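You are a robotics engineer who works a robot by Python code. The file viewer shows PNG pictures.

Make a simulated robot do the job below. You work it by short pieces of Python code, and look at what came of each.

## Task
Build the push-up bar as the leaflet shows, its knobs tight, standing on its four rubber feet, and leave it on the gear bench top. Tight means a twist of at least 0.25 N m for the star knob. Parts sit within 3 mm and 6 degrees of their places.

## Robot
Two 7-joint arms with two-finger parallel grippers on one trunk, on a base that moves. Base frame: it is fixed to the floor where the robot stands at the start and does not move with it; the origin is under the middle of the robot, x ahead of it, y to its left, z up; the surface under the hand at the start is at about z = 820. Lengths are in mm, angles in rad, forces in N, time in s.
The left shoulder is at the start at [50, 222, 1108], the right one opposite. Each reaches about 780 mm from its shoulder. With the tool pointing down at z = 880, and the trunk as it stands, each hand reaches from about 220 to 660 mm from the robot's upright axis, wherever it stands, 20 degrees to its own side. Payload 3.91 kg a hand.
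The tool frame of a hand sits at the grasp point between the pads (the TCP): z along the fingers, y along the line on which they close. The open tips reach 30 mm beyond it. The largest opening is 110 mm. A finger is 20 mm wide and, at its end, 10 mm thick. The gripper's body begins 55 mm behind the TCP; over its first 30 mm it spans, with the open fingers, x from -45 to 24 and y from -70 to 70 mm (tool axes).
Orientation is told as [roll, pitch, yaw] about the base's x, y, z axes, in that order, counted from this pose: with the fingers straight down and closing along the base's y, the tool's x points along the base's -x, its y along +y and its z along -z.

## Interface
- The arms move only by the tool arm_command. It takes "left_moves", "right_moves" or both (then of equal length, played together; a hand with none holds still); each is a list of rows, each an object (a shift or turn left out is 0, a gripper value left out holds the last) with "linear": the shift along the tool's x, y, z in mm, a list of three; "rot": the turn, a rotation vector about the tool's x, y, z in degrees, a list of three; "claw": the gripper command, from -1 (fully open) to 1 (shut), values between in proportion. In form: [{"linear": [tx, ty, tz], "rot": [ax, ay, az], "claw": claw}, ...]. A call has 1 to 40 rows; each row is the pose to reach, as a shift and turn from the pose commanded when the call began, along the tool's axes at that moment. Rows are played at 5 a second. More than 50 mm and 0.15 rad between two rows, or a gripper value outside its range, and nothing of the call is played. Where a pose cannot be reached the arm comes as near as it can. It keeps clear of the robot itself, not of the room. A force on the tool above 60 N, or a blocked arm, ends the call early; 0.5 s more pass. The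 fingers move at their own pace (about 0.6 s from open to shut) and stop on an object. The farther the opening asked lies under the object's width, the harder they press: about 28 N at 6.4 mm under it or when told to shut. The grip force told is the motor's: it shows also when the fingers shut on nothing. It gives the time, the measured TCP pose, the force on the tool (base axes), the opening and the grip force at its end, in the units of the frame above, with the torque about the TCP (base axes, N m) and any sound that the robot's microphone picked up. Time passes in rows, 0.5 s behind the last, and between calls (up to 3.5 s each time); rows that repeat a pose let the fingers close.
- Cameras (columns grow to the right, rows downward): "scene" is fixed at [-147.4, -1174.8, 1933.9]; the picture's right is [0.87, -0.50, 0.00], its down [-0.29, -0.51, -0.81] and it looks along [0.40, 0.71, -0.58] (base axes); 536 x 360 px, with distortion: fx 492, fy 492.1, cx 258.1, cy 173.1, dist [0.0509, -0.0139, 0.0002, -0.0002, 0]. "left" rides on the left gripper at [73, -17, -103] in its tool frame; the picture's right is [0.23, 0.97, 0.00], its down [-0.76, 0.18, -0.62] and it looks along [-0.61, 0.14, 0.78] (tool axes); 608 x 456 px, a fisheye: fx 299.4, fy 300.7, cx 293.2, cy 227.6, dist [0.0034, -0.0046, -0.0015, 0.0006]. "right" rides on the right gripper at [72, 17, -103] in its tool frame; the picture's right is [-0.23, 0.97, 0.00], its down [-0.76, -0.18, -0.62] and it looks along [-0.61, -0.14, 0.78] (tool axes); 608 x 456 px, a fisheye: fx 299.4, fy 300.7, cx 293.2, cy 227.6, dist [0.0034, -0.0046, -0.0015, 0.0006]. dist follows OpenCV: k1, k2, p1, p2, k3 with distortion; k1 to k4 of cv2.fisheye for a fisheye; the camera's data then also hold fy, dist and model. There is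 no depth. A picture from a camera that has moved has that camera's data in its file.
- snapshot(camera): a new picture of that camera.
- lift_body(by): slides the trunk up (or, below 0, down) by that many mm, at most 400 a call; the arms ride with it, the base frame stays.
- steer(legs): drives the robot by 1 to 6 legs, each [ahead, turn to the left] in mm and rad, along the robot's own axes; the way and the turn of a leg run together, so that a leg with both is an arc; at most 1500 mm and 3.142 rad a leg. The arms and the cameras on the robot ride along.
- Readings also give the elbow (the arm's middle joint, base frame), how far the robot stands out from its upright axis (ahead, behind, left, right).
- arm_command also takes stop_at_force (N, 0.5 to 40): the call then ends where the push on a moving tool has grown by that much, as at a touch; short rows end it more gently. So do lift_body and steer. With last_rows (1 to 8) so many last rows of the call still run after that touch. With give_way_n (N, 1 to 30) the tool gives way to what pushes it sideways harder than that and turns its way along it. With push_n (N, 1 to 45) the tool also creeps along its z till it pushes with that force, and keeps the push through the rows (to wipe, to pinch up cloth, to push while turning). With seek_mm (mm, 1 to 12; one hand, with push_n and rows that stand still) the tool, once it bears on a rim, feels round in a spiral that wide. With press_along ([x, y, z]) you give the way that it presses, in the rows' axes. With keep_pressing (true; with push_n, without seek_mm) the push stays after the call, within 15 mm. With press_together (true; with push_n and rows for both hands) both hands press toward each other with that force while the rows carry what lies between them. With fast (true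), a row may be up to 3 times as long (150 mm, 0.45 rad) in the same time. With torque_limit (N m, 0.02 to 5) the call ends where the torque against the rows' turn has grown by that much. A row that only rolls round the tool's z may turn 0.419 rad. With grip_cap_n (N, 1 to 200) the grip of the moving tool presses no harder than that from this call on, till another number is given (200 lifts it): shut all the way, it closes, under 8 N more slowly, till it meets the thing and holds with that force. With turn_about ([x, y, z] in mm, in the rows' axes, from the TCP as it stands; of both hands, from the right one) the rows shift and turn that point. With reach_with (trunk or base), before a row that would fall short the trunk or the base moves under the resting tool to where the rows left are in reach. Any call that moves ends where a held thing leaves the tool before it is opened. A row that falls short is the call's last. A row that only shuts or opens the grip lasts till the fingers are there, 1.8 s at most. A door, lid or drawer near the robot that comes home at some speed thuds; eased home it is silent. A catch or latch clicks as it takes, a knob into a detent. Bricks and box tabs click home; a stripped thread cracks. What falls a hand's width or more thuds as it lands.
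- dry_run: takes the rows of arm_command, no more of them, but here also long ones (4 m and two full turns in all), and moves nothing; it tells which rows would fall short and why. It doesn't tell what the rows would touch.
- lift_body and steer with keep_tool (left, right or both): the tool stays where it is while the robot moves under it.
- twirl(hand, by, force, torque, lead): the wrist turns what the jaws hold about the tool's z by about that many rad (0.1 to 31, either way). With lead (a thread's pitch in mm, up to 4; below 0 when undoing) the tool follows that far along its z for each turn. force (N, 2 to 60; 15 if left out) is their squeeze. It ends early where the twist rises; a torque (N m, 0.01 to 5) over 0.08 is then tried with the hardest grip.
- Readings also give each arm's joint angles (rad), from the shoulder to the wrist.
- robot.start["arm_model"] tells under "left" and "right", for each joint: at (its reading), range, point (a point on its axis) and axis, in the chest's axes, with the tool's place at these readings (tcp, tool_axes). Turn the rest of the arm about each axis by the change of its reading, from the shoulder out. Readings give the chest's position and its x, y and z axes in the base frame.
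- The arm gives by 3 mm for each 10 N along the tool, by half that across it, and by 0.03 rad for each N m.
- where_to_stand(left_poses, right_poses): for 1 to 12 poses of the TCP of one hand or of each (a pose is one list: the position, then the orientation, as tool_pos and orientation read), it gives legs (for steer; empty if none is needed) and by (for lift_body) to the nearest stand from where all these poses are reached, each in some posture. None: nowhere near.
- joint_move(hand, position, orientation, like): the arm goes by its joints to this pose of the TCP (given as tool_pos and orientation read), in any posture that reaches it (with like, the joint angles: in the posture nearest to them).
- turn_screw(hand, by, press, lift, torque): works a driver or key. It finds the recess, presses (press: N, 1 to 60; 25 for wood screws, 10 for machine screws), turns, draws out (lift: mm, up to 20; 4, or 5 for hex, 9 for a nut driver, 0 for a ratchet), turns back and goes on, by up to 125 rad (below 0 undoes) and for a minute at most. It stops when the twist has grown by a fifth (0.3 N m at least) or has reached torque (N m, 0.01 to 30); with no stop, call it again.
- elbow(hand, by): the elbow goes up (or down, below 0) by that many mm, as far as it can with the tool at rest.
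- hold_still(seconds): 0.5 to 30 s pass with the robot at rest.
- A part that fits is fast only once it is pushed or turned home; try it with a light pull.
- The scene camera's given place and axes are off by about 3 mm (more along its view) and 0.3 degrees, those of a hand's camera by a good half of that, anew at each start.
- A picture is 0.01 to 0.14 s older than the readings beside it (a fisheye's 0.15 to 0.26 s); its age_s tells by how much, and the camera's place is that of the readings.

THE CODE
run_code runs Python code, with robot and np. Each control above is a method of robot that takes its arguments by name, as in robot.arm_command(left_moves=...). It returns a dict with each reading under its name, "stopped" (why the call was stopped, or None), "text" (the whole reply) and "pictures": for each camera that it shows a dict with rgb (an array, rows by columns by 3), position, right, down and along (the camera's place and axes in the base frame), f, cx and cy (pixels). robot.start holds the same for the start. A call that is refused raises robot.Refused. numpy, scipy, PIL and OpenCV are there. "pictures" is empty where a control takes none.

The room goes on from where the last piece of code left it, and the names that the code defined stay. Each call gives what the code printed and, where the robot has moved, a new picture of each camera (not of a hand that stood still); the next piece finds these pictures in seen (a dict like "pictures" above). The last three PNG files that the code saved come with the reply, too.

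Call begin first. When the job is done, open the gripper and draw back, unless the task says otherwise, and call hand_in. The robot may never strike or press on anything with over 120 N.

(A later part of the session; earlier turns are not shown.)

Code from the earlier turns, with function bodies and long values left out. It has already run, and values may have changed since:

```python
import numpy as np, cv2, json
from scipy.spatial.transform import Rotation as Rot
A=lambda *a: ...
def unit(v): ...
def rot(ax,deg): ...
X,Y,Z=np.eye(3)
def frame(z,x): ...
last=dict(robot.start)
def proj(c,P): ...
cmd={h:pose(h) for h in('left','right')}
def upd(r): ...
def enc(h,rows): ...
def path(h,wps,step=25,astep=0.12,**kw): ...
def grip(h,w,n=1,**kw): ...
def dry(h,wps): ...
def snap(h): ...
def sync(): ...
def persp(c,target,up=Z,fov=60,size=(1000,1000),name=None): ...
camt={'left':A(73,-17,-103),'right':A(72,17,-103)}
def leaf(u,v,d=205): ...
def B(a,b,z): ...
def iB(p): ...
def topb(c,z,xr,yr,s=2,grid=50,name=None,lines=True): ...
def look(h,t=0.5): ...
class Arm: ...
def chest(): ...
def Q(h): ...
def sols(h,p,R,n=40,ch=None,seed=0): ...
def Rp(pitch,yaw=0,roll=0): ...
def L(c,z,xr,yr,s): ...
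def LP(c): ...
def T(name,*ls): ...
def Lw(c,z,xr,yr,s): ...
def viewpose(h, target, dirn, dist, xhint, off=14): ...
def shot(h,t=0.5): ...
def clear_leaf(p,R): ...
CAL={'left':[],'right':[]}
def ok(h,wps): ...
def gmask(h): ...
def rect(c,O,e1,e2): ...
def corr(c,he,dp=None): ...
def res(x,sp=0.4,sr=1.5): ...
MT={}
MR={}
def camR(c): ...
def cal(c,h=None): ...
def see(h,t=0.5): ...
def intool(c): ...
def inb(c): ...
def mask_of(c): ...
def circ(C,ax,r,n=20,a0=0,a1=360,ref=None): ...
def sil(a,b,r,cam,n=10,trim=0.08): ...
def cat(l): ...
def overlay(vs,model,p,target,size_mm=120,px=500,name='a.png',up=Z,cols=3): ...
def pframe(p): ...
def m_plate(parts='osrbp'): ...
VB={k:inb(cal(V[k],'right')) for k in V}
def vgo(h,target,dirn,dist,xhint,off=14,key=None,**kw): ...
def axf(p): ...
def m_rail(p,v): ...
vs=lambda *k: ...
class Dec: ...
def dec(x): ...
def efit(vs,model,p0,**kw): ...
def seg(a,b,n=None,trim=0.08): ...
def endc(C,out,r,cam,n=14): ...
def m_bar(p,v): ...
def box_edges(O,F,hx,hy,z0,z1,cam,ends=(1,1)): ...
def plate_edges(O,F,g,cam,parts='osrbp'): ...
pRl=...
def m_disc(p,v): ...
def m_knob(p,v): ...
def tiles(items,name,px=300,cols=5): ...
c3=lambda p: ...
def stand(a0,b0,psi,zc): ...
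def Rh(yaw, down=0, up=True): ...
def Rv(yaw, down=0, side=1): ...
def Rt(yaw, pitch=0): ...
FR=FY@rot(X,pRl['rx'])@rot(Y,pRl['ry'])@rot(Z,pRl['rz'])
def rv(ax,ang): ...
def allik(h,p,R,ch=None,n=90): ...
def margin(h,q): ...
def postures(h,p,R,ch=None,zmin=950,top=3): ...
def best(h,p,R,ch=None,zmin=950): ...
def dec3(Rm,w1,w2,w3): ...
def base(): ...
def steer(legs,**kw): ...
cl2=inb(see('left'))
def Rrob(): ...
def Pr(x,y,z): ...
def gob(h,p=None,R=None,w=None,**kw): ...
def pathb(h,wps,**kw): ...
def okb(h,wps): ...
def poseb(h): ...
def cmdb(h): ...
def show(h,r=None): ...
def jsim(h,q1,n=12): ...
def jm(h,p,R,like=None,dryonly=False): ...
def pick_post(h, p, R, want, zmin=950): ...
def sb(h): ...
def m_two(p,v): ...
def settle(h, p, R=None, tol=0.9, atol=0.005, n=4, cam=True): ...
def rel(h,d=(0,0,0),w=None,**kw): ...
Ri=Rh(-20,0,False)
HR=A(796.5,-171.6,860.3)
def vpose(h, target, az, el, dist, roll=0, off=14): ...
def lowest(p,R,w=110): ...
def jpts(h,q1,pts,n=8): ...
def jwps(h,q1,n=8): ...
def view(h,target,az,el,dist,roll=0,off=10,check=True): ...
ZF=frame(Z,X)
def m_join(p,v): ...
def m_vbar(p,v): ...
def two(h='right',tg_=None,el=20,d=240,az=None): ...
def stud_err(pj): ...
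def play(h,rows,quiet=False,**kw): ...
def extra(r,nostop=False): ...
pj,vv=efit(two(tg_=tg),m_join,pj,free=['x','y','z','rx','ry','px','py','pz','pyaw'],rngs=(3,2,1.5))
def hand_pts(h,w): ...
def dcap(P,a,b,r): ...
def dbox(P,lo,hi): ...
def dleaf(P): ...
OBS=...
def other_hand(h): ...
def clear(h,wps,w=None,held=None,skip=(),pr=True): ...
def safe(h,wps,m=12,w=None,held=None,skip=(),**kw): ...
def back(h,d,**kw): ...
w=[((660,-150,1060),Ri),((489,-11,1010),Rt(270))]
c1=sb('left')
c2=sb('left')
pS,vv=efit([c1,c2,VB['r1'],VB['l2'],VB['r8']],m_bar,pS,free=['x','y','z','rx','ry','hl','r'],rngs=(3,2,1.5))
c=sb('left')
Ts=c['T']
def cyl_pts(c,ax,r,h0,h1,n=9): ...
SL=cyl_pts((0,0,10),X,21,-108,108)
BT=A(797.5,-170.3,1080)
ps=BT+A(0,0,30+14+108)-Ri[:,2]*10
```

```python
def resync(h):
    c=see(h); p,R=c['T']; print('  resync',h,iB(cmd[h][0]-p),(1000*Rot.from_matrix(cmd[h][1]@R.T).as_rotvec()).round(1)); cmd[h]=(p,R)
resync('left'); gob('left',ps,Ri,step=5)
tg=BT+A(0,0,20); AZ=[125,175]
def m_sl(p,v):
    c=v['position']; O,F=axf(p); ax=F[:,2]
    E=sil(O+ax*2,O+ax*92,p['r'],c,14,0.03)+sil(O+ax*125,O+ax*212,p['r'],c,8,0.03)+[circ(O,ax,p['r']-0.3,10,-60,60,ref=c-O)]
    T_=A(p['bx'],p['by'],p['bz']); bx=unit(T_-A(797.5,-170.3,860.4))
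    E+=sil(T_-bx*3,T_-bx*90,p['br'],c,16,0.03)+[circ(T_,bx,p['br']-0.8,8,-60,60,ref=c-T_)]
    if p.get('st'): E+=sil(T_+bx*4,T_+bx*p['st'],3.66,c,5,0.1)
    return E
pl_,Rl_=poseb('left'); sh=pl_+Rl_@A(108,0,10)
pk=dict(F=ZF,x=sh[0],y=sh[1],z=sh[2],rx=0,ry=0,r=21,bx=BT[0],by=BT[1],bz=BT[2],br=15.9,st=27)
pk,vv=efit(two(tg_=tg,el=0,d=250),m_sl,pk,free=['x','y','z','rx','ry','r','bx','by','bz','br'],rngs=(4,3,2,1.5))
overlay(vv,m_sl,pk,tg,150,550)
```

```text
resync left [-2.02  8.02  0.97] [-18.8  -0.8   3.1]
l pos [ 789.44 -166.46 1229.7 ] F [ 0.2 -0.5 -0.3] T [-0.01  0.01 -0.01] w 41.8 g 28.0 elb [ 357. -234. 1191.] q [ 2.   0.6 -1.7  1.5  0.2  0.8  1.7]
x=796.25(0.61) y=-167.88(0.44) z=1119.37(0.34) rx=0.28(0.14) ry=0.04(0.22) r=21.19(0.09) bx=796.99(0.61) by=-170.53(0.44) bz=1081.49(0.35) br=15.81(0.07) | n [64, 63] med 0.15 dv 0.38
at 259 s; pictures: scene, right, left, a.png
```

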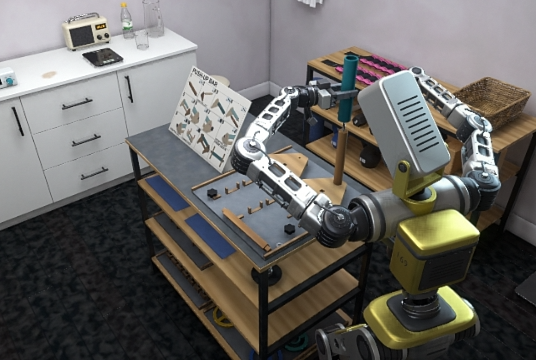

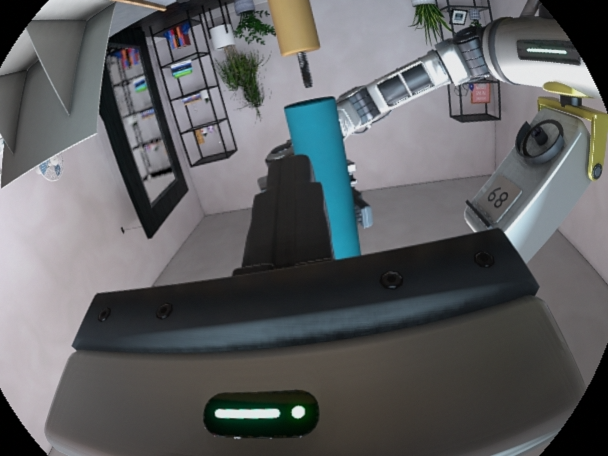

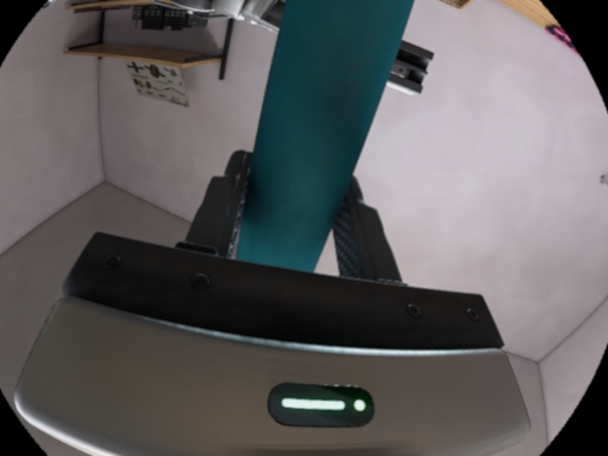

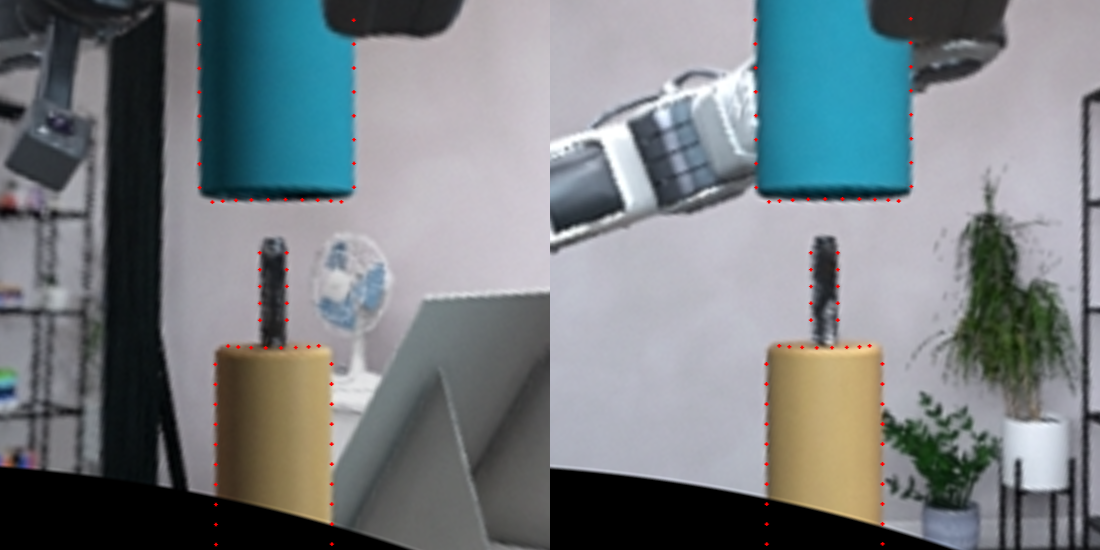

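```python
pk.update(z=1122,st=0); tg=BT+A(0,0,0)
for it in range(6):
    e=A(pk['bx']-pk['x'],pk['by']-pk['y'],pk['bz']-pk['z']); print('err',e)
    if it and np.hypot(e[0],e[1])<0.5 and e[2]>-7: break
    d=A(e[0],e[1],0)*(1 if it==0 else 0.7); d[2]=(e[2]+5) if e[2]<-7 else 0
    rel('left',d,step=8,quiet=True); pk.update(x=pk['x']+d[0],y=pk['y']+d[1],z=pk['z']+d[2])
    pk,vv=efit(two(tg_=tg,el=0,d=250),m_sl,pk,free=['x','y','z','rx','ry','bx','by','bz'],rngs=(3,2,1.5))
show('left'); overlay(vv,m_sl,pk,tg,80,400)
```

```text
err [  0.74  -2.65 -40.51]
x=796.31(0.44) y=-171.71(0.35) z=1086.21(0.33) rx=0.43(0.11) ry=0.33(0.17) bx=796.81(0.50) by=-170.47(0.40) bz=1081.09(0.33) | n [63, 66] med 0.12 dv 0.32
err [ 0.49  1.24 -5.12]
x=796.93(0.44) y=-170.91(0.35) z=1086.38(0.33) rx=0.40(0.11) ry=0.26(0.17) bx=796.74(0.50) by=-170.36(0.40) bz=1081.28(0.33) | n [65, 65] med 0.12 dv 0.47
err [-0.18  0.55 -5.09]
x=796.75(0.45) y=-170.64(0.36) z=1086.87(0.33) rx=0.32(0.11) ry=0.14(0.17) bx=797.29(0.51) by=-170.79(0.40) bz=1081.92(0.33) | n [65, 63] med 0.12 dv 0.29
err [ 0.55 -0.16 -4.95]
x=797.73(0.45) y=-171.31(0.35) z=1086.71(0.33) rx=0.35(0.12) ry=0.19(0.18) bx=797.17(0.50) by=-170.41(0.39) bz=1081.61(0.33) | n [63, 65] med 0.11 dv 0.42
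err [-0.56  0.9  -5.09]
x=796.86(0.45) y=-171.14(0.35) z=1086.39(0.33) rx=0.40(0.12) ry=0.27(0.18) bx=797.26(0.51) by=-170.32(0.39) bz=1081.33(0.33) | n [65, 65] med 0.11 dv 0.24
err [ 0.4   0.82 -5.05]
x=797.11(0.45) y=-170.11(0.35) z=1086.91(0.33) rx=0.25(0.11) ry=0.15(0.17) bx=797.28(0.51) by=-170.70(0.40) bz=1081.13(0.33) | n [63, 63] med 0.11 dv 0.38
l pos [ 788.45 -168.65 1194.9 ] F [-0.5 -0.4  0.6] T [-0.01 -0.02  0.02] w 41.8 g 27.7 elb [ 351. -230. 1171.] q [ 1.9  0.6 -1.7  1.5  0.2  0.7  1.7]
at 283 s; pictures: scene, right, left, a.png
```

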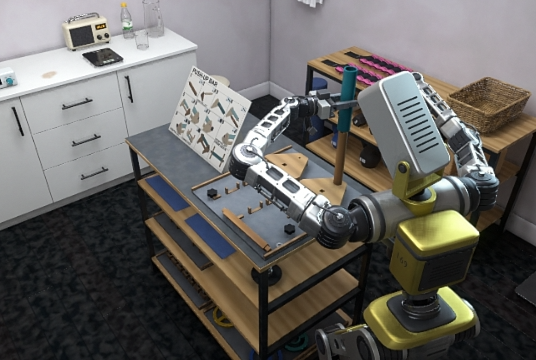

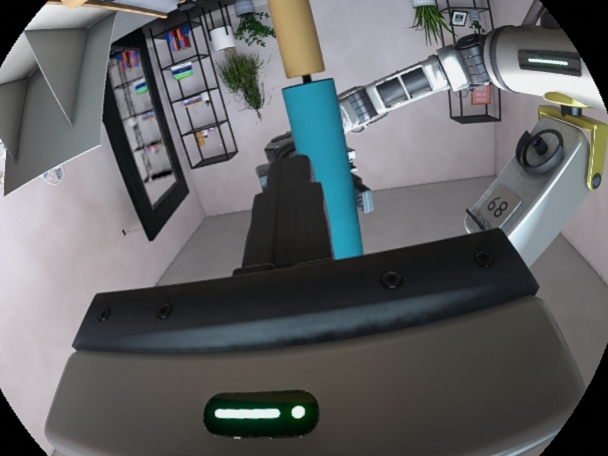

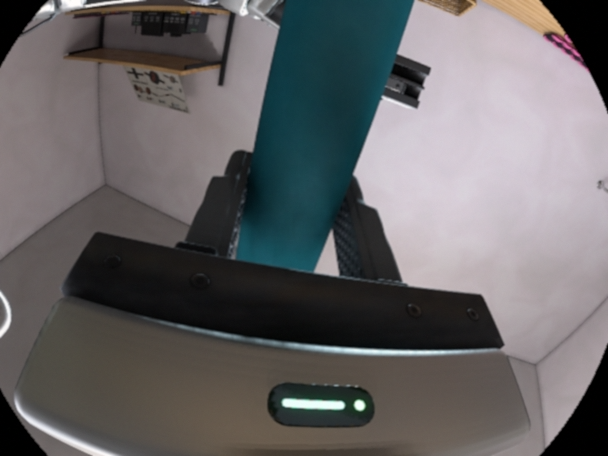

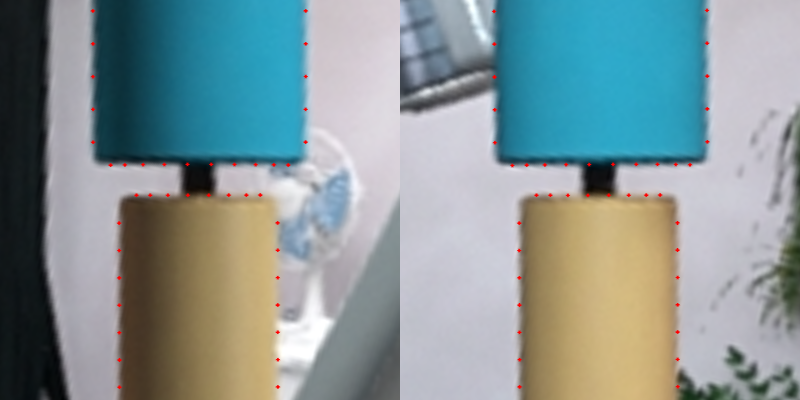

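```python
z0=poseb('left')[0][2]
rel('left',(0,0,-30),step=1.5,stop_at_force=6)
print('went',z0-poseb('left')[0][2])
c=sb('right'); overlay([c],None,None,tg,120,400)
```

```text
l pos [ 786.98 -168.26 1164.5 ] F [-0.4  0.3 -0.1] T [ 0.    0.   -0.02] w 41.8 g 27.9 elb [ 347. -227. 1153.] q [ 1.9  0.6 -1.7  1.6  0.2  0.7  1.6]
went 30.40000000000009
at 288 s; pictures: scene, left, a.png
```

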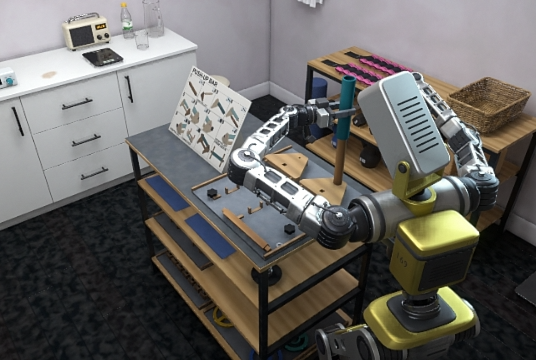

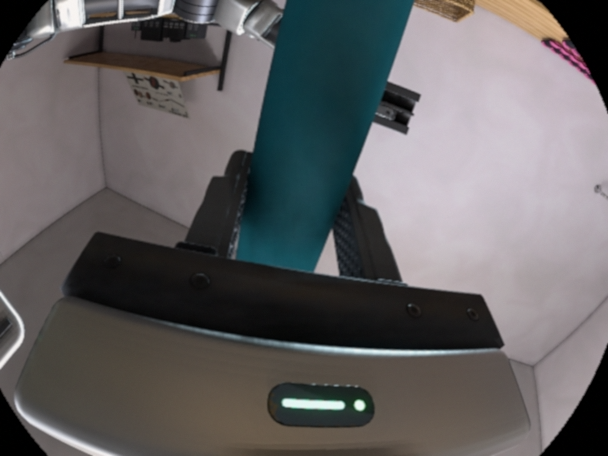

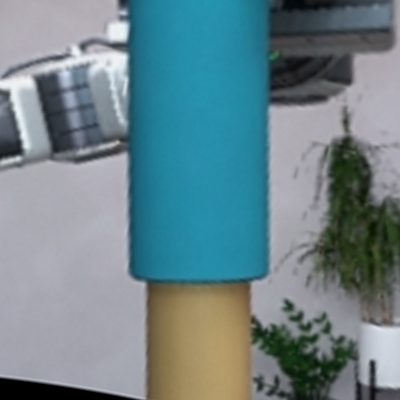

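```python
back('right',50,quiet=True)
c=view('right',HR+A(0,0,40),165,20,300)
rel('left',(0,0,-90),step=5,stop_at_force=6)
rel('left',(0,0,-95),step=5,stop_at_force=6)
rel('left',(0,0,-14),step=1.5,stop_at_force=4)
c=sb('right'); overlay([c],m_plate('osrb'),dict(x=pj['px'],y=pj['py'],z=pj['pz'],yaw=pj['pyaw']),HR+A(0,0,20),160,450)
```

```text
l pos [ 786.56 -168.41 1073.8 ] F [-0.8  0.  -0.4] T [ 0.   -0.04  0.01] w 41.8 g 28.2 elb [ 343. -216. 1106.] q [ 1.6  0.7 -1.7  1.6  0.2  0.7  1.4]
l pos [ 786.73 -167.12  979.8 ] F [ 1.1 -0.4  0.4] T [-0.07  0.01 -0.03] w 41.8 g 28.4 elb [ 356. -219. 1051.] q [ 1.4  0.6 -1.7  1.5  0.2  0.7  1.2]
  [stopped in row 10 (left hand): the force on the tool changed by as much as ; 2.7 mm short]
l pos [ 786.82 -167.94  968.3 ] F [ 1.1 -0.2  0.7] T [-0.03 -0.04 -0.01] w 41.8 g 27.6 elb [ 355. -216. 1046.] q [ 1.4  0.6 -1.7  1.5  0.2  0.7  1.2]
at 302 s; pictures: scene, right, left, a.png
```

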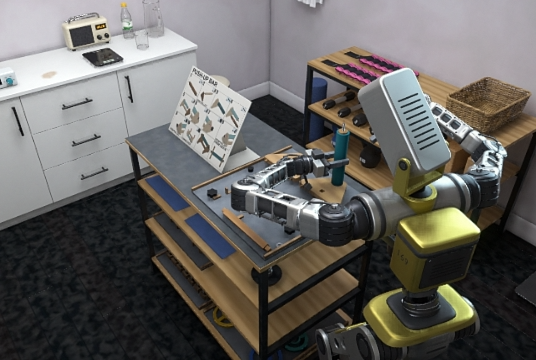

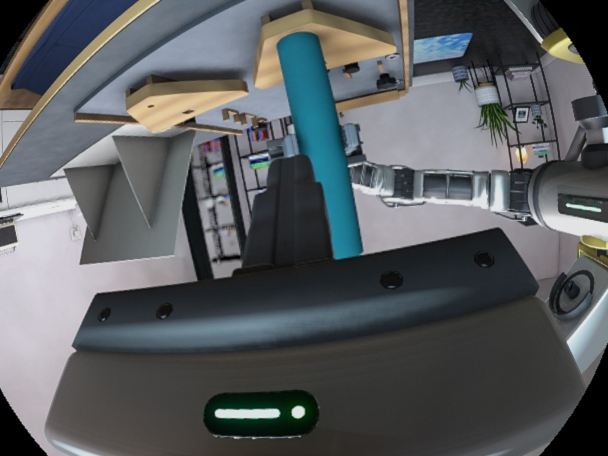

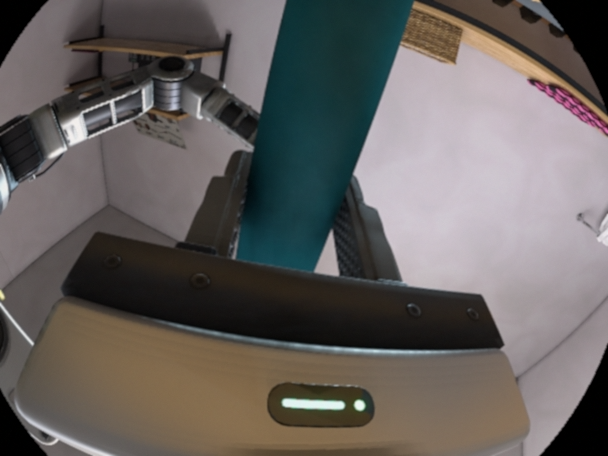

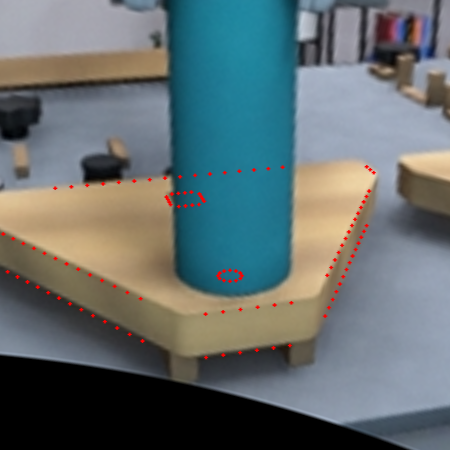

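```python
OBS['bar']=lambda P:np.minimum(dcap(P,(797.5,-170.3,870),(797.5,-170.3,1065),22),dcap(P,(797.5,-170.3,870),(797.5,-170.3,1108),5))
grip('left',47); grip('left',70); back('left',90,step=15)
Rr=frame(FR[:,1],FR[:,2]); RC=c3(pRl)
print(best('left',RC-Rr[:,2]*27,Rr))
safe('left',[((660,-150,1050),Ri),(RC-Rr[:,2]*140,Rr)])
c1=sb('left')
gob('left',RC-Rr[:,2]*85,Rr,w=50); c2=sb('left')
pRl,vv=efit([c1,c2,VB['r7'],VB['l2'],cl2],m_rail,pRl,free=['x','y','z','rx','ry','rz','hl','hx','hy','t','tl'],rngs=(3,2,1.5))
overlay(vv[:2],m_rail,pRl,RC,260,500,cols=2)
```

```text
l pos [ 786.72 -167.93  968.2 ] F [-0.4  0.5  0.5] T [ 0.02 -0.   -0.01] w 46.6 g 0.1 elb [ 355. -216. 1046.] q [ 1.4  0.6 -1.7  1.5  0.2  0.7  1.2]
l pos [ 786.72 -167.93  968.3 ] F [-0.8 -0.3  0.1] T [-0.03 -0.03  0.01] w 70.0 g 0.1 elb [ 355. -216. 1046.] q [ 1.4  0.6 -1.7  1.5  0.2  0.7  1.2]
l pos [ 703.13 -137.61  968.9 ] F [ 0.2  0.4 -0.3] T [-0.01 -0.01 -0.02] w 70.0 g 0.1 elb [ 301. -236. 1050.] q [ 1.4  0.8 -1.7  1.5  0.1  0.9  1.2]
[m0.65 q1 0.3 q5 -1.1 q6 1.1 q7 0.4 ez1103] [m0.57 q1 1.8 q5 -1.2 q6 1.1 q7 0.4 ez1088] [m0.41 q1 -0.1 q5 1.6 q6 -1.6 q7 -2.6 ez968]
  clear {'bench': 50, 'plateR': 66, 'bar': 57}
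l pos [ 324.88 -154.73  965.6 ] F [0.4 0.5 0.2] T [-0.02 -0.04  0.02] w 70.0 g 0.0 elb [ 140. -428. 1084.] q [ 1.8  1.7 -1.6  1.8 -1.1  1.5  0.4]
l pos [ 352.77 -155.03  917.3 ] F [-0.5  0.4  0.1] T [ 0.04 -0.01  0.02] w 49.8 g 0.1 elb [ 145. -420. 1085.] q [ 1.7  1.7 -1.7  1.8 -1.1  1.3  0.4]
x=397.82(0.22) y=-153.29(0.28) z=843.01(0.34) rx=-0.22(0.05) ry=-0.83(0.02) rz=-31.87(0.20) hl=108.93(0.18) hx=10.66(0.04) hy=10.20(0.08) t=6.68(0.05) tl=16.17(0.15) | n [61, 65, 112, 103, 109] med 0.21 dv 0.48
at 311 s; pictures: scene, left, a.png
```

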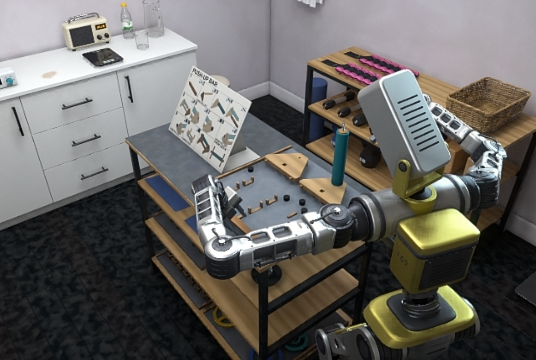

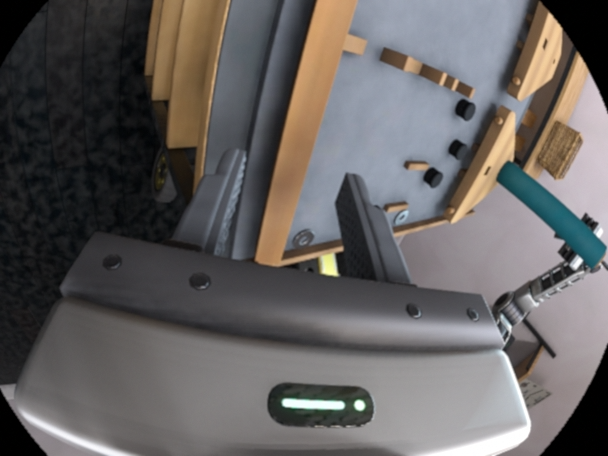

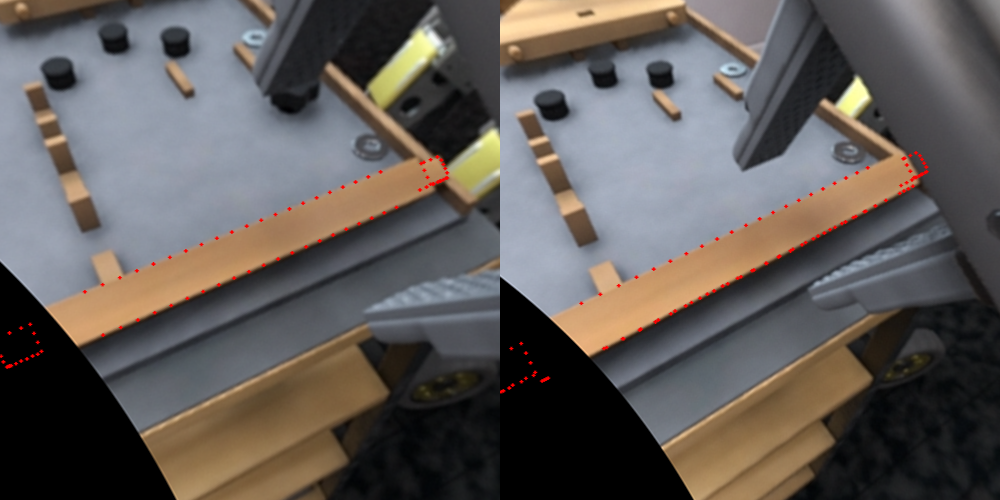

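```python
RC,FR=axf(pRl); Rr=frame(FR[:,1],FR[:,2])
gob('left',RC-Rr[:,2]*55,Rr,w=30,step=10)
settle('left',RC-Rr[:,2]*55,Rr)
rel('left',Rr[:,2]*36,step=2,stop_at_force=3)
c=sb('left'); print('rail in tool',c['T'][1].T@(RC-c['T'][0]),'low corner',c['T'][0]+c['T'][1]@A(0,25,30),c['T'][0]+c['T'][1]@A(0,-25,30))
```

```text
l pos [ 366.36 -155.98  890.6 ] F [-0.7 -1.6  0.3] T [-0.02  0.01  0.  ] w 29.7 g 0.1 elb [ 144. -415. 1084.] q [ 1.6  1.6 -1.7  1.8 -1.1  1.2  0.4]
  settle left 4 err [-0.35 -0.11  0.61] mrad [-3.6 -3.8 -1.7]
  [stopped in row 14 (left hand): the force on the tool changed by as much as ; 13.0 mm short]
l pos [ 383.79 -153.    868.4 ] F [-1.   0.3 -0.3] T [0.02 0.02 0.01] w 29.7 g 0.1 elb [ 149. -401. 1085.] q [ 1.6  1.6 -1.8  1.9 -1.1  1.1  0.4]
rail in tool [-0.78 -1.29 28.9 ] low corner [ 420.77 -152.13  855.84] [ 378.18 -152.83  829.64]
at 321 s; pictures: scene, left
```

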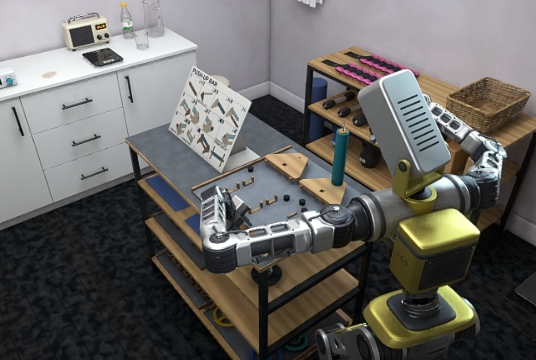

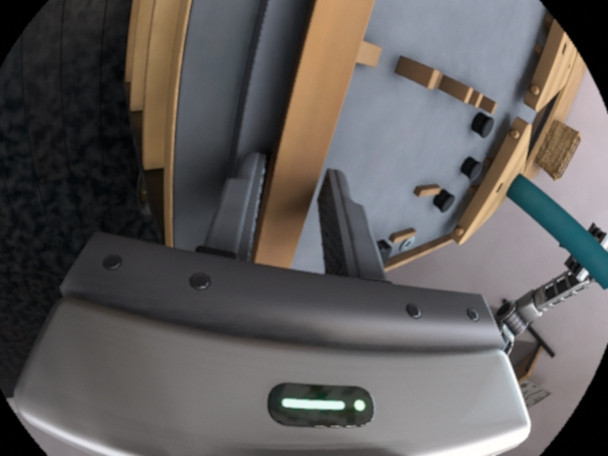

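```python
grip('left',25)
rel('left',Rr[:,2]*5,step=1,stop_at_force=3)
grip('left',0,2)
c=sb('left'); RinT=c['T'][1].T@(RC-c['T'][0]); print('rail in tool',RinT)
rel('left',(0,0,12),step=3,stop_at_force=8)
rel('left',(0,0,60),step=10)
upd(robot.hold_still(seconds=1)); print(last['left_mean force'])
```

```text
l pos [ 383.68 -153.09  868.4 ] F [-0.3 -0.2 -0.3] T [ 0.03 -0.    0.04] w 24.9 g 0.0 elb [ 149. -401. 1085.] q [ 1.6  1.6 -1.8  1.9 -1.1  1.1  0.4]
  [stopped in row 5 (left hand): the force on the tool changed by as much as w; 5.2 mm short]
l pos [ 382.49 -152.13  867.  ] F [0.5 0.6 0.1] T [0.02 0.01 0.  ] w 24.9 g 0.0 elb [ 149. -401. 1085.] q [ 1.6  1.6 -1.8  1.9 -1.1  1.1  0.4]
l pos [ 383.73 -152.69  866.2 ] F [-0.1  1.  -0.3] T [0.05 0.01 0.01] w 20.9 g 28.1 elb [ 149. -401. 1085.] q [ 1.6  1.6 -1.8  1.9 -1.1  1.1  0.4]
rail in tool [ 0.15 -0.14 27.89]
l pos [ 384.46 -152.49  878.3 ] F [ 0.2  0.3 -0.6] T [ 0.02  0.01 -0.02] w 20.9 g 28.2 elb [ 147. -407. 1088.] q [ 1.6  1.6 -1.7  1.9 -1.1  1.1  0.4]
l pos [ 384.42 -153.59  938.  ] F [ 0.4 -0.2 -1.2] T [-0.01 -0.01  0.01] w 20.9 g 27.7 elb [ 145. -409. 1090.] q [ 1.6  1.6 -1.6  1.9 -1.1  1.3  0.5]
[-0.12, -0.1, -0.95]
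at 328 s; pictures: scene, left
```

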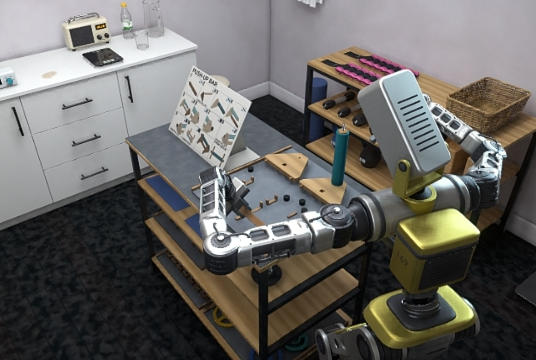

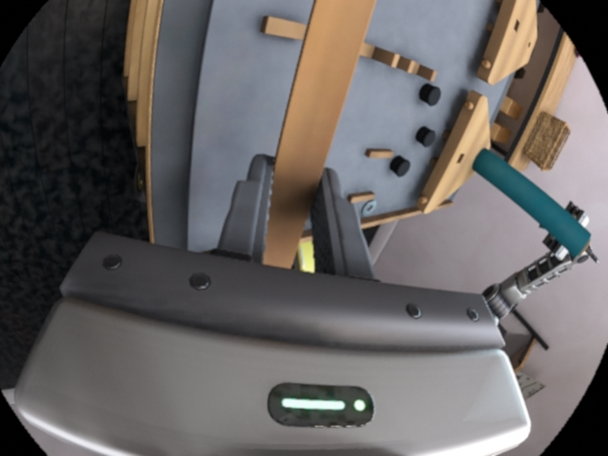

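```python
RL=np.array([(x_,y_,28+z_) for x_ in np.linspace(-125,125,15) for y_ in(-11,11) for z_ in(-11,11)],float)
R0h=Rh(0,0,False); HS=A(721.1,-170.4,860.4); pr_=HS+A(-28,0,125.3+16)
safe('left',[((450,-150,1060),Rr),((640,-160,1060),R0h),(pr_+A(0,0,40),R0h),(pr_,R0h)],m=10,held=RL)
for az,el,d in((95,28,250),(110,28,250),(145,25,290),(152,25,310)):
    p,R=vpose('right',HS+A(0,0,20),az,el,d,0,10); print(az,p.round(),best('right',p,R,zmin=900)); clear('right',[(p,R)]); print(okb('right',[(p,R)]))
```

```text
clear {'bench': 48, 'plateR': 15, 'bar': 44}
l pos [ 693.45 -169.42  997.1 ] F [-0.3  0.3 -0.8] T [0.01 0.04 0.01] w 20.9 g 28.4 elb [ 239. -283. 1030.] q [ 1.2  1.1 -1.4  2.   0.   0.3  1.3]
95 [ 746. -264.  991.] [m0.09 q1 2.7 q5 -2.4 q6 0.7 q7 -0.6 ez1356] [m0.09 q1 1.2 q5 -2.6 q6 1.8 q7 -1.9 ez988] [m0.09 q1 2.0 q5 0.8 q6 -1.4 q7 1.8 ez1186]
  clear {'bar': 19, 'other': 39}
True
110 [ 770. -254.  991.] [m0.10 q1 2.5 q5 -2.6 q6 0.6 q7 -1.0 ez1313] [m0.10 q1 0.8 q5 -2.5 q6 1.7 q7 -2.5 ez907] [m0.10 q1 1.8 q5 0.8 q6 -1.1 q7 1.3 ez1144]
  clear {'bar': 17, 'other': 42}
True
145 [ 843. -235. 1003.] [m0.45 q1 2.1 q5 -0.9 q6 0.5 q7 2.5 ez1161] [m0.45 q1 1.2 q5 1.8 q6 -0.9 q7 -0.3 ez1029] [m0.32 q1 -0.8 q5 -0.5 q6 0.4 q7 2.2 ez1208]
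  clear {'bar': 25}
True
152 [ 866. -228. 1011.] [m0.60 q1 1.8 q5 -0.8 q6 0.8 q7 2.3 ez1120] [m0.60 q1 1.0 q5 1.8 q6 -1.2 q7 -0.5 ez997] [m0.30 q1 -0.8 q5 -0.2 q6 0.6 q7 1.9 ez1210]
  clear {'bar': 36}
True
at 333 s; pictures: scene, left
```

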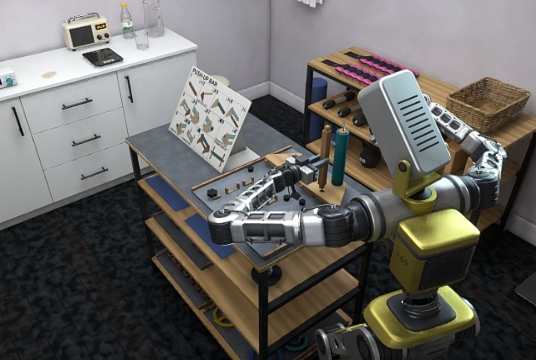

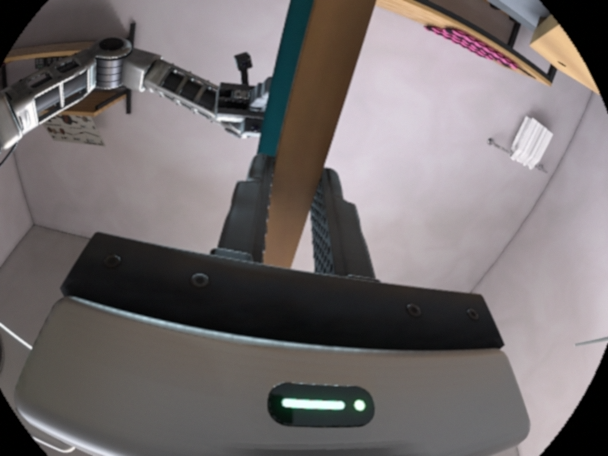

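```python
class Eye:
    def __init__(s,h,poses,mid=None): s.h=h; s.poses=list(poses); s.mid=mid; s.first=True
    def __call__(s,m=10):
        out=[]
        for i,P in enumerate(s.poses):
            at=np.linalg.norm(cmdb(s.h)[0]-P[0])<1
            if not at:
                wps=([s.mid] if s.mid else [])+[P]
                if clear(s.h,wps,pr=False)<m: clear(s.h,wps); raise RuntimeError('too close')
                if s.first and not okb(s.h,wps): raise RuntimeError('reach')
                pathb(s.h,wps,quiet=True)
            out.append(sb(s.h))
        s.poses.reverse(); s.first=False; return out
tg=HS+A(0,0,20)
eye=Eye('right',[vpose('right',tg,152,25,305,0,10),vpose('right',tg,98,26,260,0,10)],vpose('right',tg,130,24,330,0,10))
def m_vrail(p,v):
    O,F=axf(p); c=v['position']
    return box_edges(O,F,p['hx'],p['hx'],0,98,c,(1,0))+box_edges(O,F,p['hx'],p['hx'],125,215,c,(0,0))+(box_edges(O,F,p['t'],p['t'],-p['tl'],-4,c,(1,0)) if p['tl'] else [])
def m_j2(p,v): return m_plate('osb')(dict(x=p['px'],y=p['py'],z=p['pz'],yaw=p['pyaw']),v)+m_vrail(p,v)
pl_,Rl_=poseb('left'); sh=pl_+Rl_@A(109.3,0,28); print(sh)
pq=dict(F=ZF,x=sh[0],y=sh[1],z=sh[2],rx=0,ry=0,rz=0,hx=10.6,t=6.8,tl=16.2,px=721.1,py=-170.4,pz=860.4,pyaw=0.2)
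pq,vv=efit(eye(),m_j2,pq,free=['x','y','z','rx','ry','rz','hx','t','tl','px','py','pz','pyaw'],rngs=(3,3,2,1.5))
overlay(vv,m_j2,pq,HS+A(0,0,20),90,550)
```

```text
[ 721.26 -168.91  887.75]
   dry: right hand would fall short: row 2 (row 2: joint 4 at its end (1 is at the shoulder); short by 67.0 mm and 0.384 rad; another posture of the arm reaches the last pose; with reach_with the robot looks for a place from which the rows are in reach)
Traceback (most recent call last):
  File "code60", line 23, in <module>
    pq,vv=efit(eye(),m_j2,pq,free=['x','y','z','rx','ry','rz','hx','t','tl','px','py','pz','pyaw'],rngs=(3,3,2,1.5))
               ~~~^^
  File "code60", line 11, in __call__
    if s.first and not okb(s.h,wps): raise RuntimeError('reach')
                                     ^^^^^^^^^^^^^^^^^^^^^^^^^^^
RuntimeError: reach
at 336 s; pictures: scene, right, left
```

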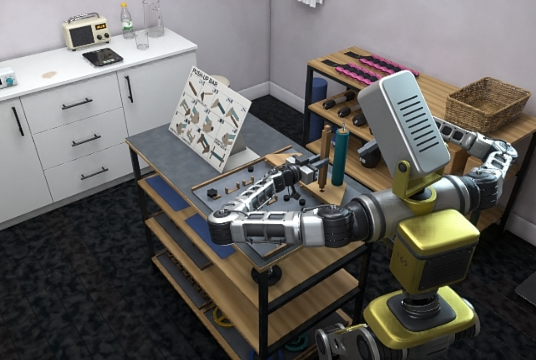

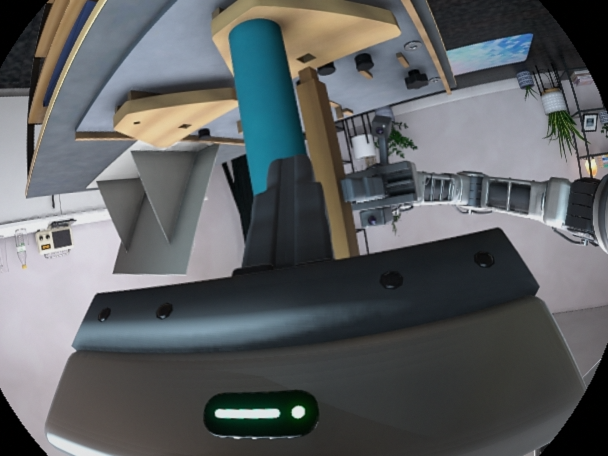

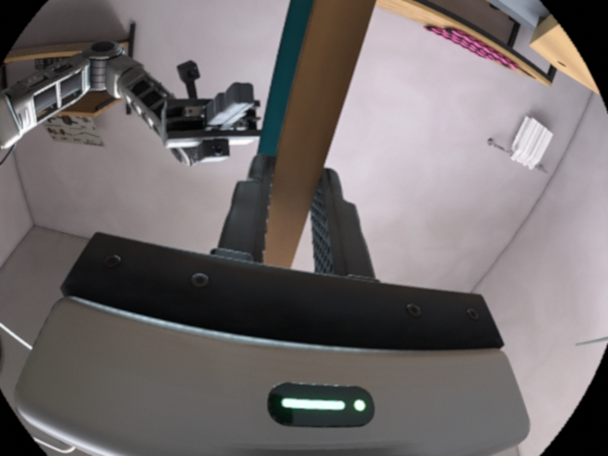

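```python
def vp2(h,target,az,el,dist,yaw,pitchdown,roll=0):
    d=rot(Z,az)@A(np.cos(np.radians(el)),0,-np.sin(np.radians(el))); cam=np.array(target,float)-d*dist
    R=Rh(yaw,pitchdown,False)@rot(Z,roll); return cam-R@camt[h],R
def fakecam(h,p,R,w=0):
    g={k:CAL[h][0][k] for k in('f','fy','cx','cy','dist','model')}; M=R@MR[h]
    g.update(position=p+R@MT[h],right=M[:,0],down=M[:,1],along=M[:,2],h=h,w=w,T=(p,R)); return g
def vis(h,P,pts,w=0):
    g=fakecam(h,*P,w); uv=proj(g,np.atleast_2d(pts)); m=mask_of(g); dt=cv2.distanceTransform(np.pad(m,1),cv2.DIST_L2,3)[1:-1,1:-1]
    return [int(dt[int(v),int(u)]) if 0<=u<608 and 0<=v<456 else -1 for u,v in uv]
for az,yaw,pd,d in((100,135,38,240),(100,140,42,240),(95,135,40,230),(105,140,38,250)):
    P=vp2('right',tg,az,28,d,yaw,pd); print(az,yaw,P[0].round(),vis('right',P,[HS,HS+A(0,0,100)]),best('right',*P,zmin=900)); clear('right',[vpose('right',tg,135,24,320,0,10),P]); print(okb('right',[P]))
```

```text
100 135 [ 681. -278.  986.] [75, 68] [m0.16 q1 2.3 q5 -2.5 q6 0.4 q7 -1.5 ez1263] [m0.16 q1 2.4 q5 0.5 q6 -0.4 q7 1.8 ez1277] [m0.16 q1 0.8 q5 0.8 q6 -1.6 q7 0.4 ez900]
  clear {'bar': 36, 'other': 27}
True
100 140 [ 673. -286.  978.] [88, 51] [m0.19 q1 2.4 q5 -2.5 q6 0.3 q7 -1.5 ez1288] [m0.19 q1 2.5 q5 -0.0 q6 -0.2 q7 2.4 ez1320] [m0.19 q1 1.5 q5 1.1 q6 -1.0 q7 0.7 ez1076]
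  clear {'bar': 36, 'other': 30}
True
95 135 [ 662. -272.  977.] [80, 55] [m0.21 q1 1.9 q5 -2.2 q6 0.7 q7 -2.0 ez1174] [m0.21 q1 2.0 q5 0.9 q6 -0.7 q7 1.2 ez1191] [m0.14 q1 2.6 q5 -0.3 q6 -0.3 q7 2.9 ez1336]
  clear {'bar': 36, 'other': 16}
True
105 140 [ 693. -290.  991.] [76, 72] [m0.14 q1 2.0 q5 -2.1 q6 0.6 q7 -2.2 ez1176] [m0.14 q1 2.5 q5 0.2 q6 -0.2 q7 2.0 ez1297] [m0.14 q1 1.1 q5 1.1 q6 -1.2 q7 0.5 ez979]
  clear {'bar': 36, 'other': 44}
True
at 336 s; pictures: scene
```

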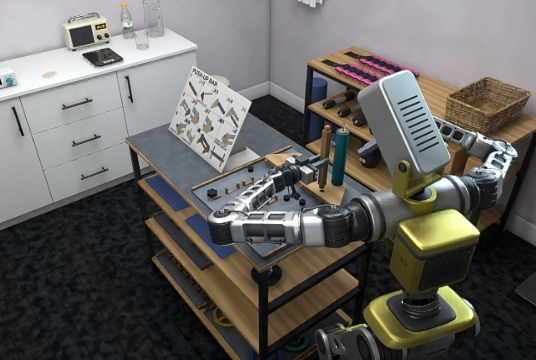

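```python
eye=Eye('right',[vpose('right',tg,152,25,305,0,10),vp2('right',tg,101,28,240,140,40)],vpose('right',tg,137,25,305,0,10))
pq,vv=efit(eye(),m_j2,pq,free=['x','y','z','rx','ry','rz','hx','t','tl','px','py','pz','pyaw'],rngs=(3,3,2,1.5))
show('right')
overlay(vv,m_j2,pq,HS+A(0,0,20),90,550)
```

```text
x=719.67(0.36) y=-167.88(0.38) z=885.73(0.42) rx=0.51(0.15) ry=1.47(0.15) rz=-0.68(0.42) hx=11.73(0.07) t=6.67(0.09) tl=12.26(0.30) px=720.44(0.34) py=-170.89(0.35) pz=860.52(0.34) pyaw=0.27(0.11) | n [119, 88] med 0.13 dv 0.69
r pos [ 676.35 -286.4   980.9 ] F [-0.9 -0.2 -0.3] T [-0.01  0.   -0.05] w 0.0 g 19.4 elb [1061. -434. 1031.] q [ 1.3  0.5 -1.3  2.3  1.  -1.1  0.6]
at 340 s; pictures: scene, right, a.png
```

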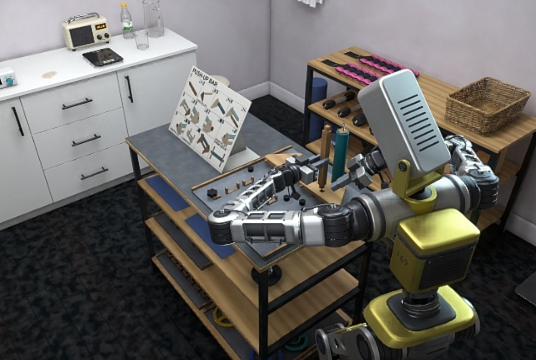

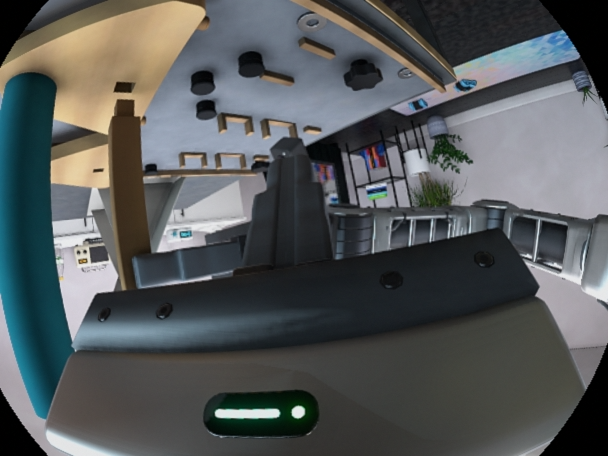

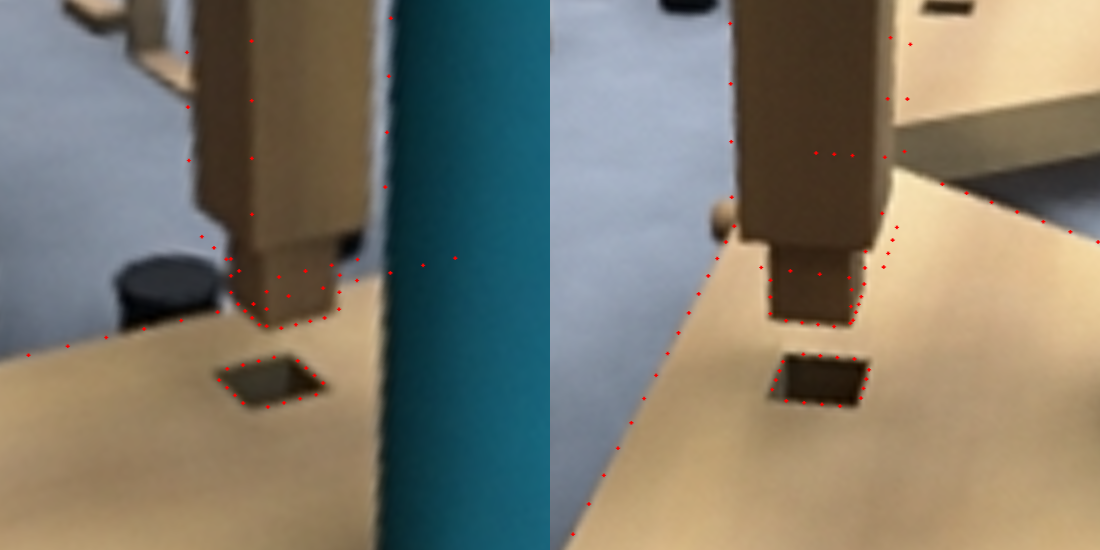

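```python
pq.update(x=719.3,y=-168.3,z=890.5,rx=0,ry=0.3,rz=0,hx=10.5,t=6.75,tl=16.2)
FQ=['x','y','z','rx','ry','rz','px','py','pz','pyaw']
pq,v2_=efit(vv,m_j2,pq,free=FQ,rngs=(2,2,1.5,1.2))
pq,v2_=efit(v2_,m_j2,pq,free=FQ+['hx','t','tl'],rngs=(1.2,1.2))
overlay(v2_,m_j2,pq,HS+A(0,0,35),110,500)
```

```text
x=719.55(0.35) y=-168.60(0.37) z=890.16(0.35) rx=0.41(0.10) ry=0.30(0.10) rz=0.33(0.30) px=720.51(0.34) py=-170.97(0.35) pz=860.60(0.34) pyaw=0.26(0.11) | n [125, 102] med 0.12 dv 0.09
x=719.49(0.35) y=-168.48(0.37) z=890.31(0.36) rx=0.33(0.10) ry=0.23(0.10) rz=0.37(0.29) px=720.51(0.34) py=-170.94(0.35) pz=860.58(0.35) pyaw=0.27(0.11) hx=10.64(0.05) t=6.68(0.08) tl=16.56(0.21) | n [124, 102] med 0.10 dv 0.05
at 340 s; pictures: a.png
```

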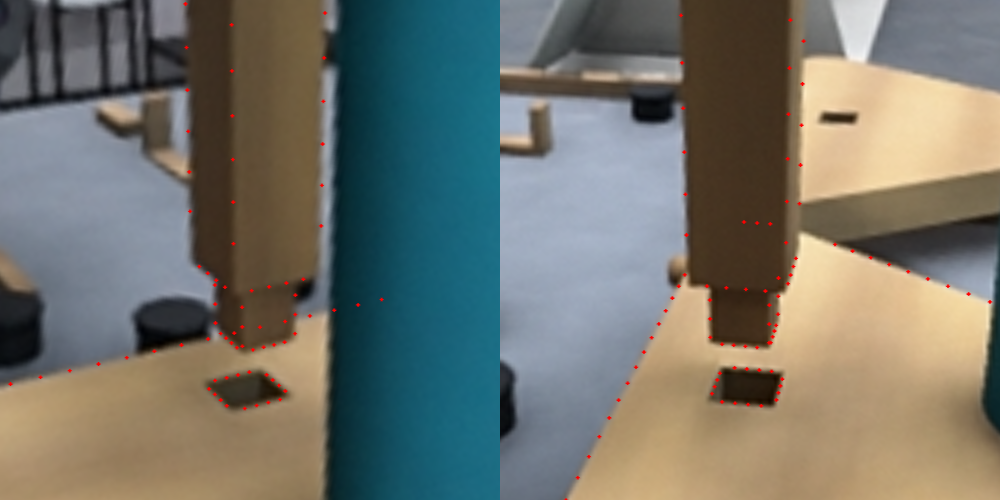

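```python
def ten_err(p):
    O,F=axf(p); return A(p['px'],p['py'],p['pz'])-(O-F[:,2]*p['tl'])
for it in range(7):
    e=ten_err(pq); print('err',e)
    if it and max(abs(e[0]),abs(e[1]))<0.45 and e[2]>-5: break
    d=A(e[0],e[1],0)*(1 if it==0 else 0.7); d[2]=(e[2]+3) if e[2]<-5 else 0
    t0=poseb('left')[0]; rel('left',d,step=5,quiet=True); dd=(d+poseb('left')[0]-t0)/2; pq.update(x=pq['x']+dd[0],y=pq['y']+dd[1],z=pq['z']+dd[2])
    pq,vv=efit(eye(),m_j2,pq,free=FQ,rngs=(2.5,2,1.5,1.2))
print(ten_err(pq)); overlay(vv,m_j2,pq,HS+A(0,0,15),70,400)
```

```text
err [  1.08  -2.56 -13.17]
x=719.13(0.35) y=-171.46(0.36) z=879.48(0.36) rx=0.26(0.09) ry=0.14(0.10) rz=0.47(0.28) px=720.00(0.34) py=-170.62(0.35) pz=860.34(0.35) pyaw=0.26(0.12) | n [95, 116] med 0.08 dv 0.49
err [ 0.9   0.76 -2.58]
x=718.96(0.35) y=-171.01(0.36) z=879.60(0.36) rx=0.23(0.09) ry=0.17(0.10) rz=0.32(0.28) px=719.77(0.34) py=-170.08(0.35) pz=860.37(0.35) pyaw=0.29(0.12) | n [118, 96] med 0.08 dv 0.36
err [ 0.86  0.87 -2.67]
x=719.70(0.35) y=-170.10(0.36) z=880.50(0.36) rx=0.30(0.09) ry=0.24(0.10) rz=0.27(0.28) px=719.96(0.34) py=-170.10(0.35) pz=860.63(0.35) pyaw=0.21(0.12) | n [99, 117] med 0.07 dv 0.54
err [ 0.33 -0.08 -3.31]
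[ 0.33 -0.08 -3.31]
at 352 s; pictures: scene, right, left, a.png
```

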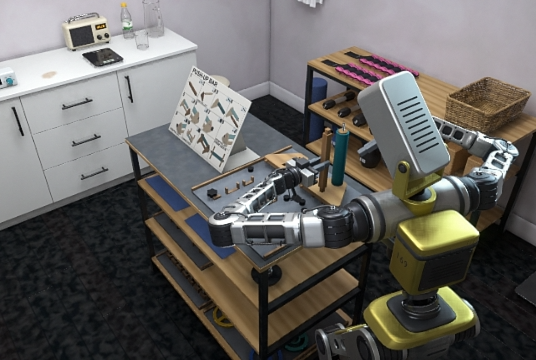

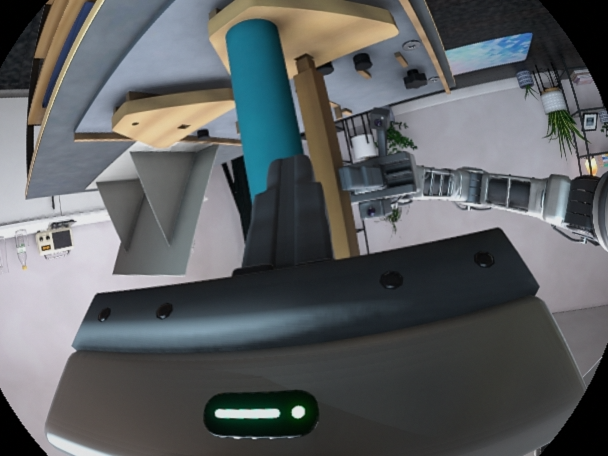

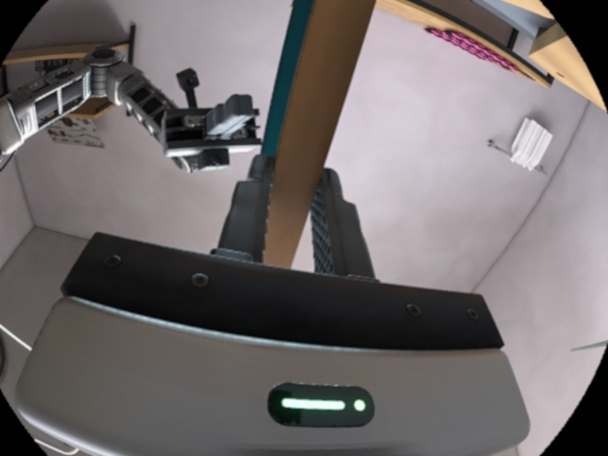

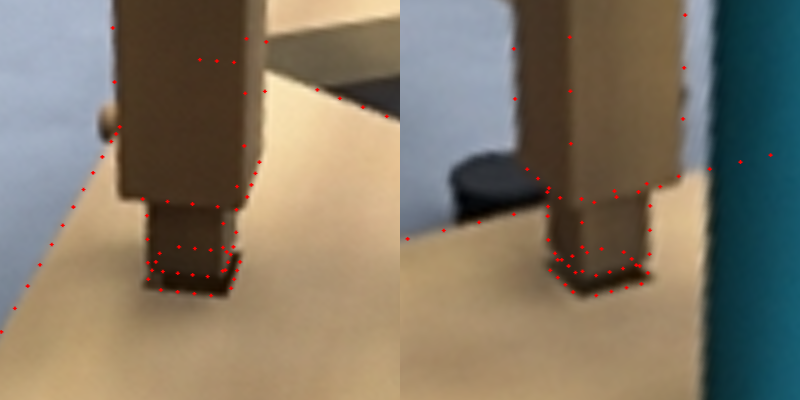

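```python
z0=poseb('left')[0][2]
rel('left',(0,0,-24),step=1.2,stop_at_force=4)
dz=z0-poseb('left')[0][2]; print('went',dz)
pq.update(z=pq['z']-dz,tl=0)
pq,vv=efit(eye(),m_j2,pq,free=FQ,rngs=(2.5,2,1.5,1.2)); show('left')
overlay(vv,m_j2,pq,HS+A(0,0,15),70,400)
```

```text
[stopped in row 19 (left hand): the force on the tool changed by as much as ; 3.2 mm short]
l pos [ 694.08 -171.62  970.4 ] F [-0.5 -0.2  0.2] T [ 0.04 -0.02 -0.01] w 20.9 g 27.9 elb [ 241. -283. 1011.] q [ 1.1  1.  -1.4  2.   0.   0.3  1.2]
went 18.800000000000068
x=720.11(0.36) y=-170.78(0.38) z=861.37(0.37) rx=0.51(0.09) ry=0.46(0.09) rz=0.23(0.26) px=719.95(0.34) py=-170.35(0.35) pz=860.61(0.35) pyaw=0.27(0.11) | n [103, 79] med 0.08 dv 0.48
l pos [ 694.92 -172.14  970.4 ] F [-0.   0.7  0.3] T [0.11 0.04 0.02] w 20.9 g 28.1 elb [ 239. -282. 1013.] q [ 1.1  1.  -1.4  2.   0.   0.3  1.2]
at 359 s; pictures: scene, right, left, a.png
```

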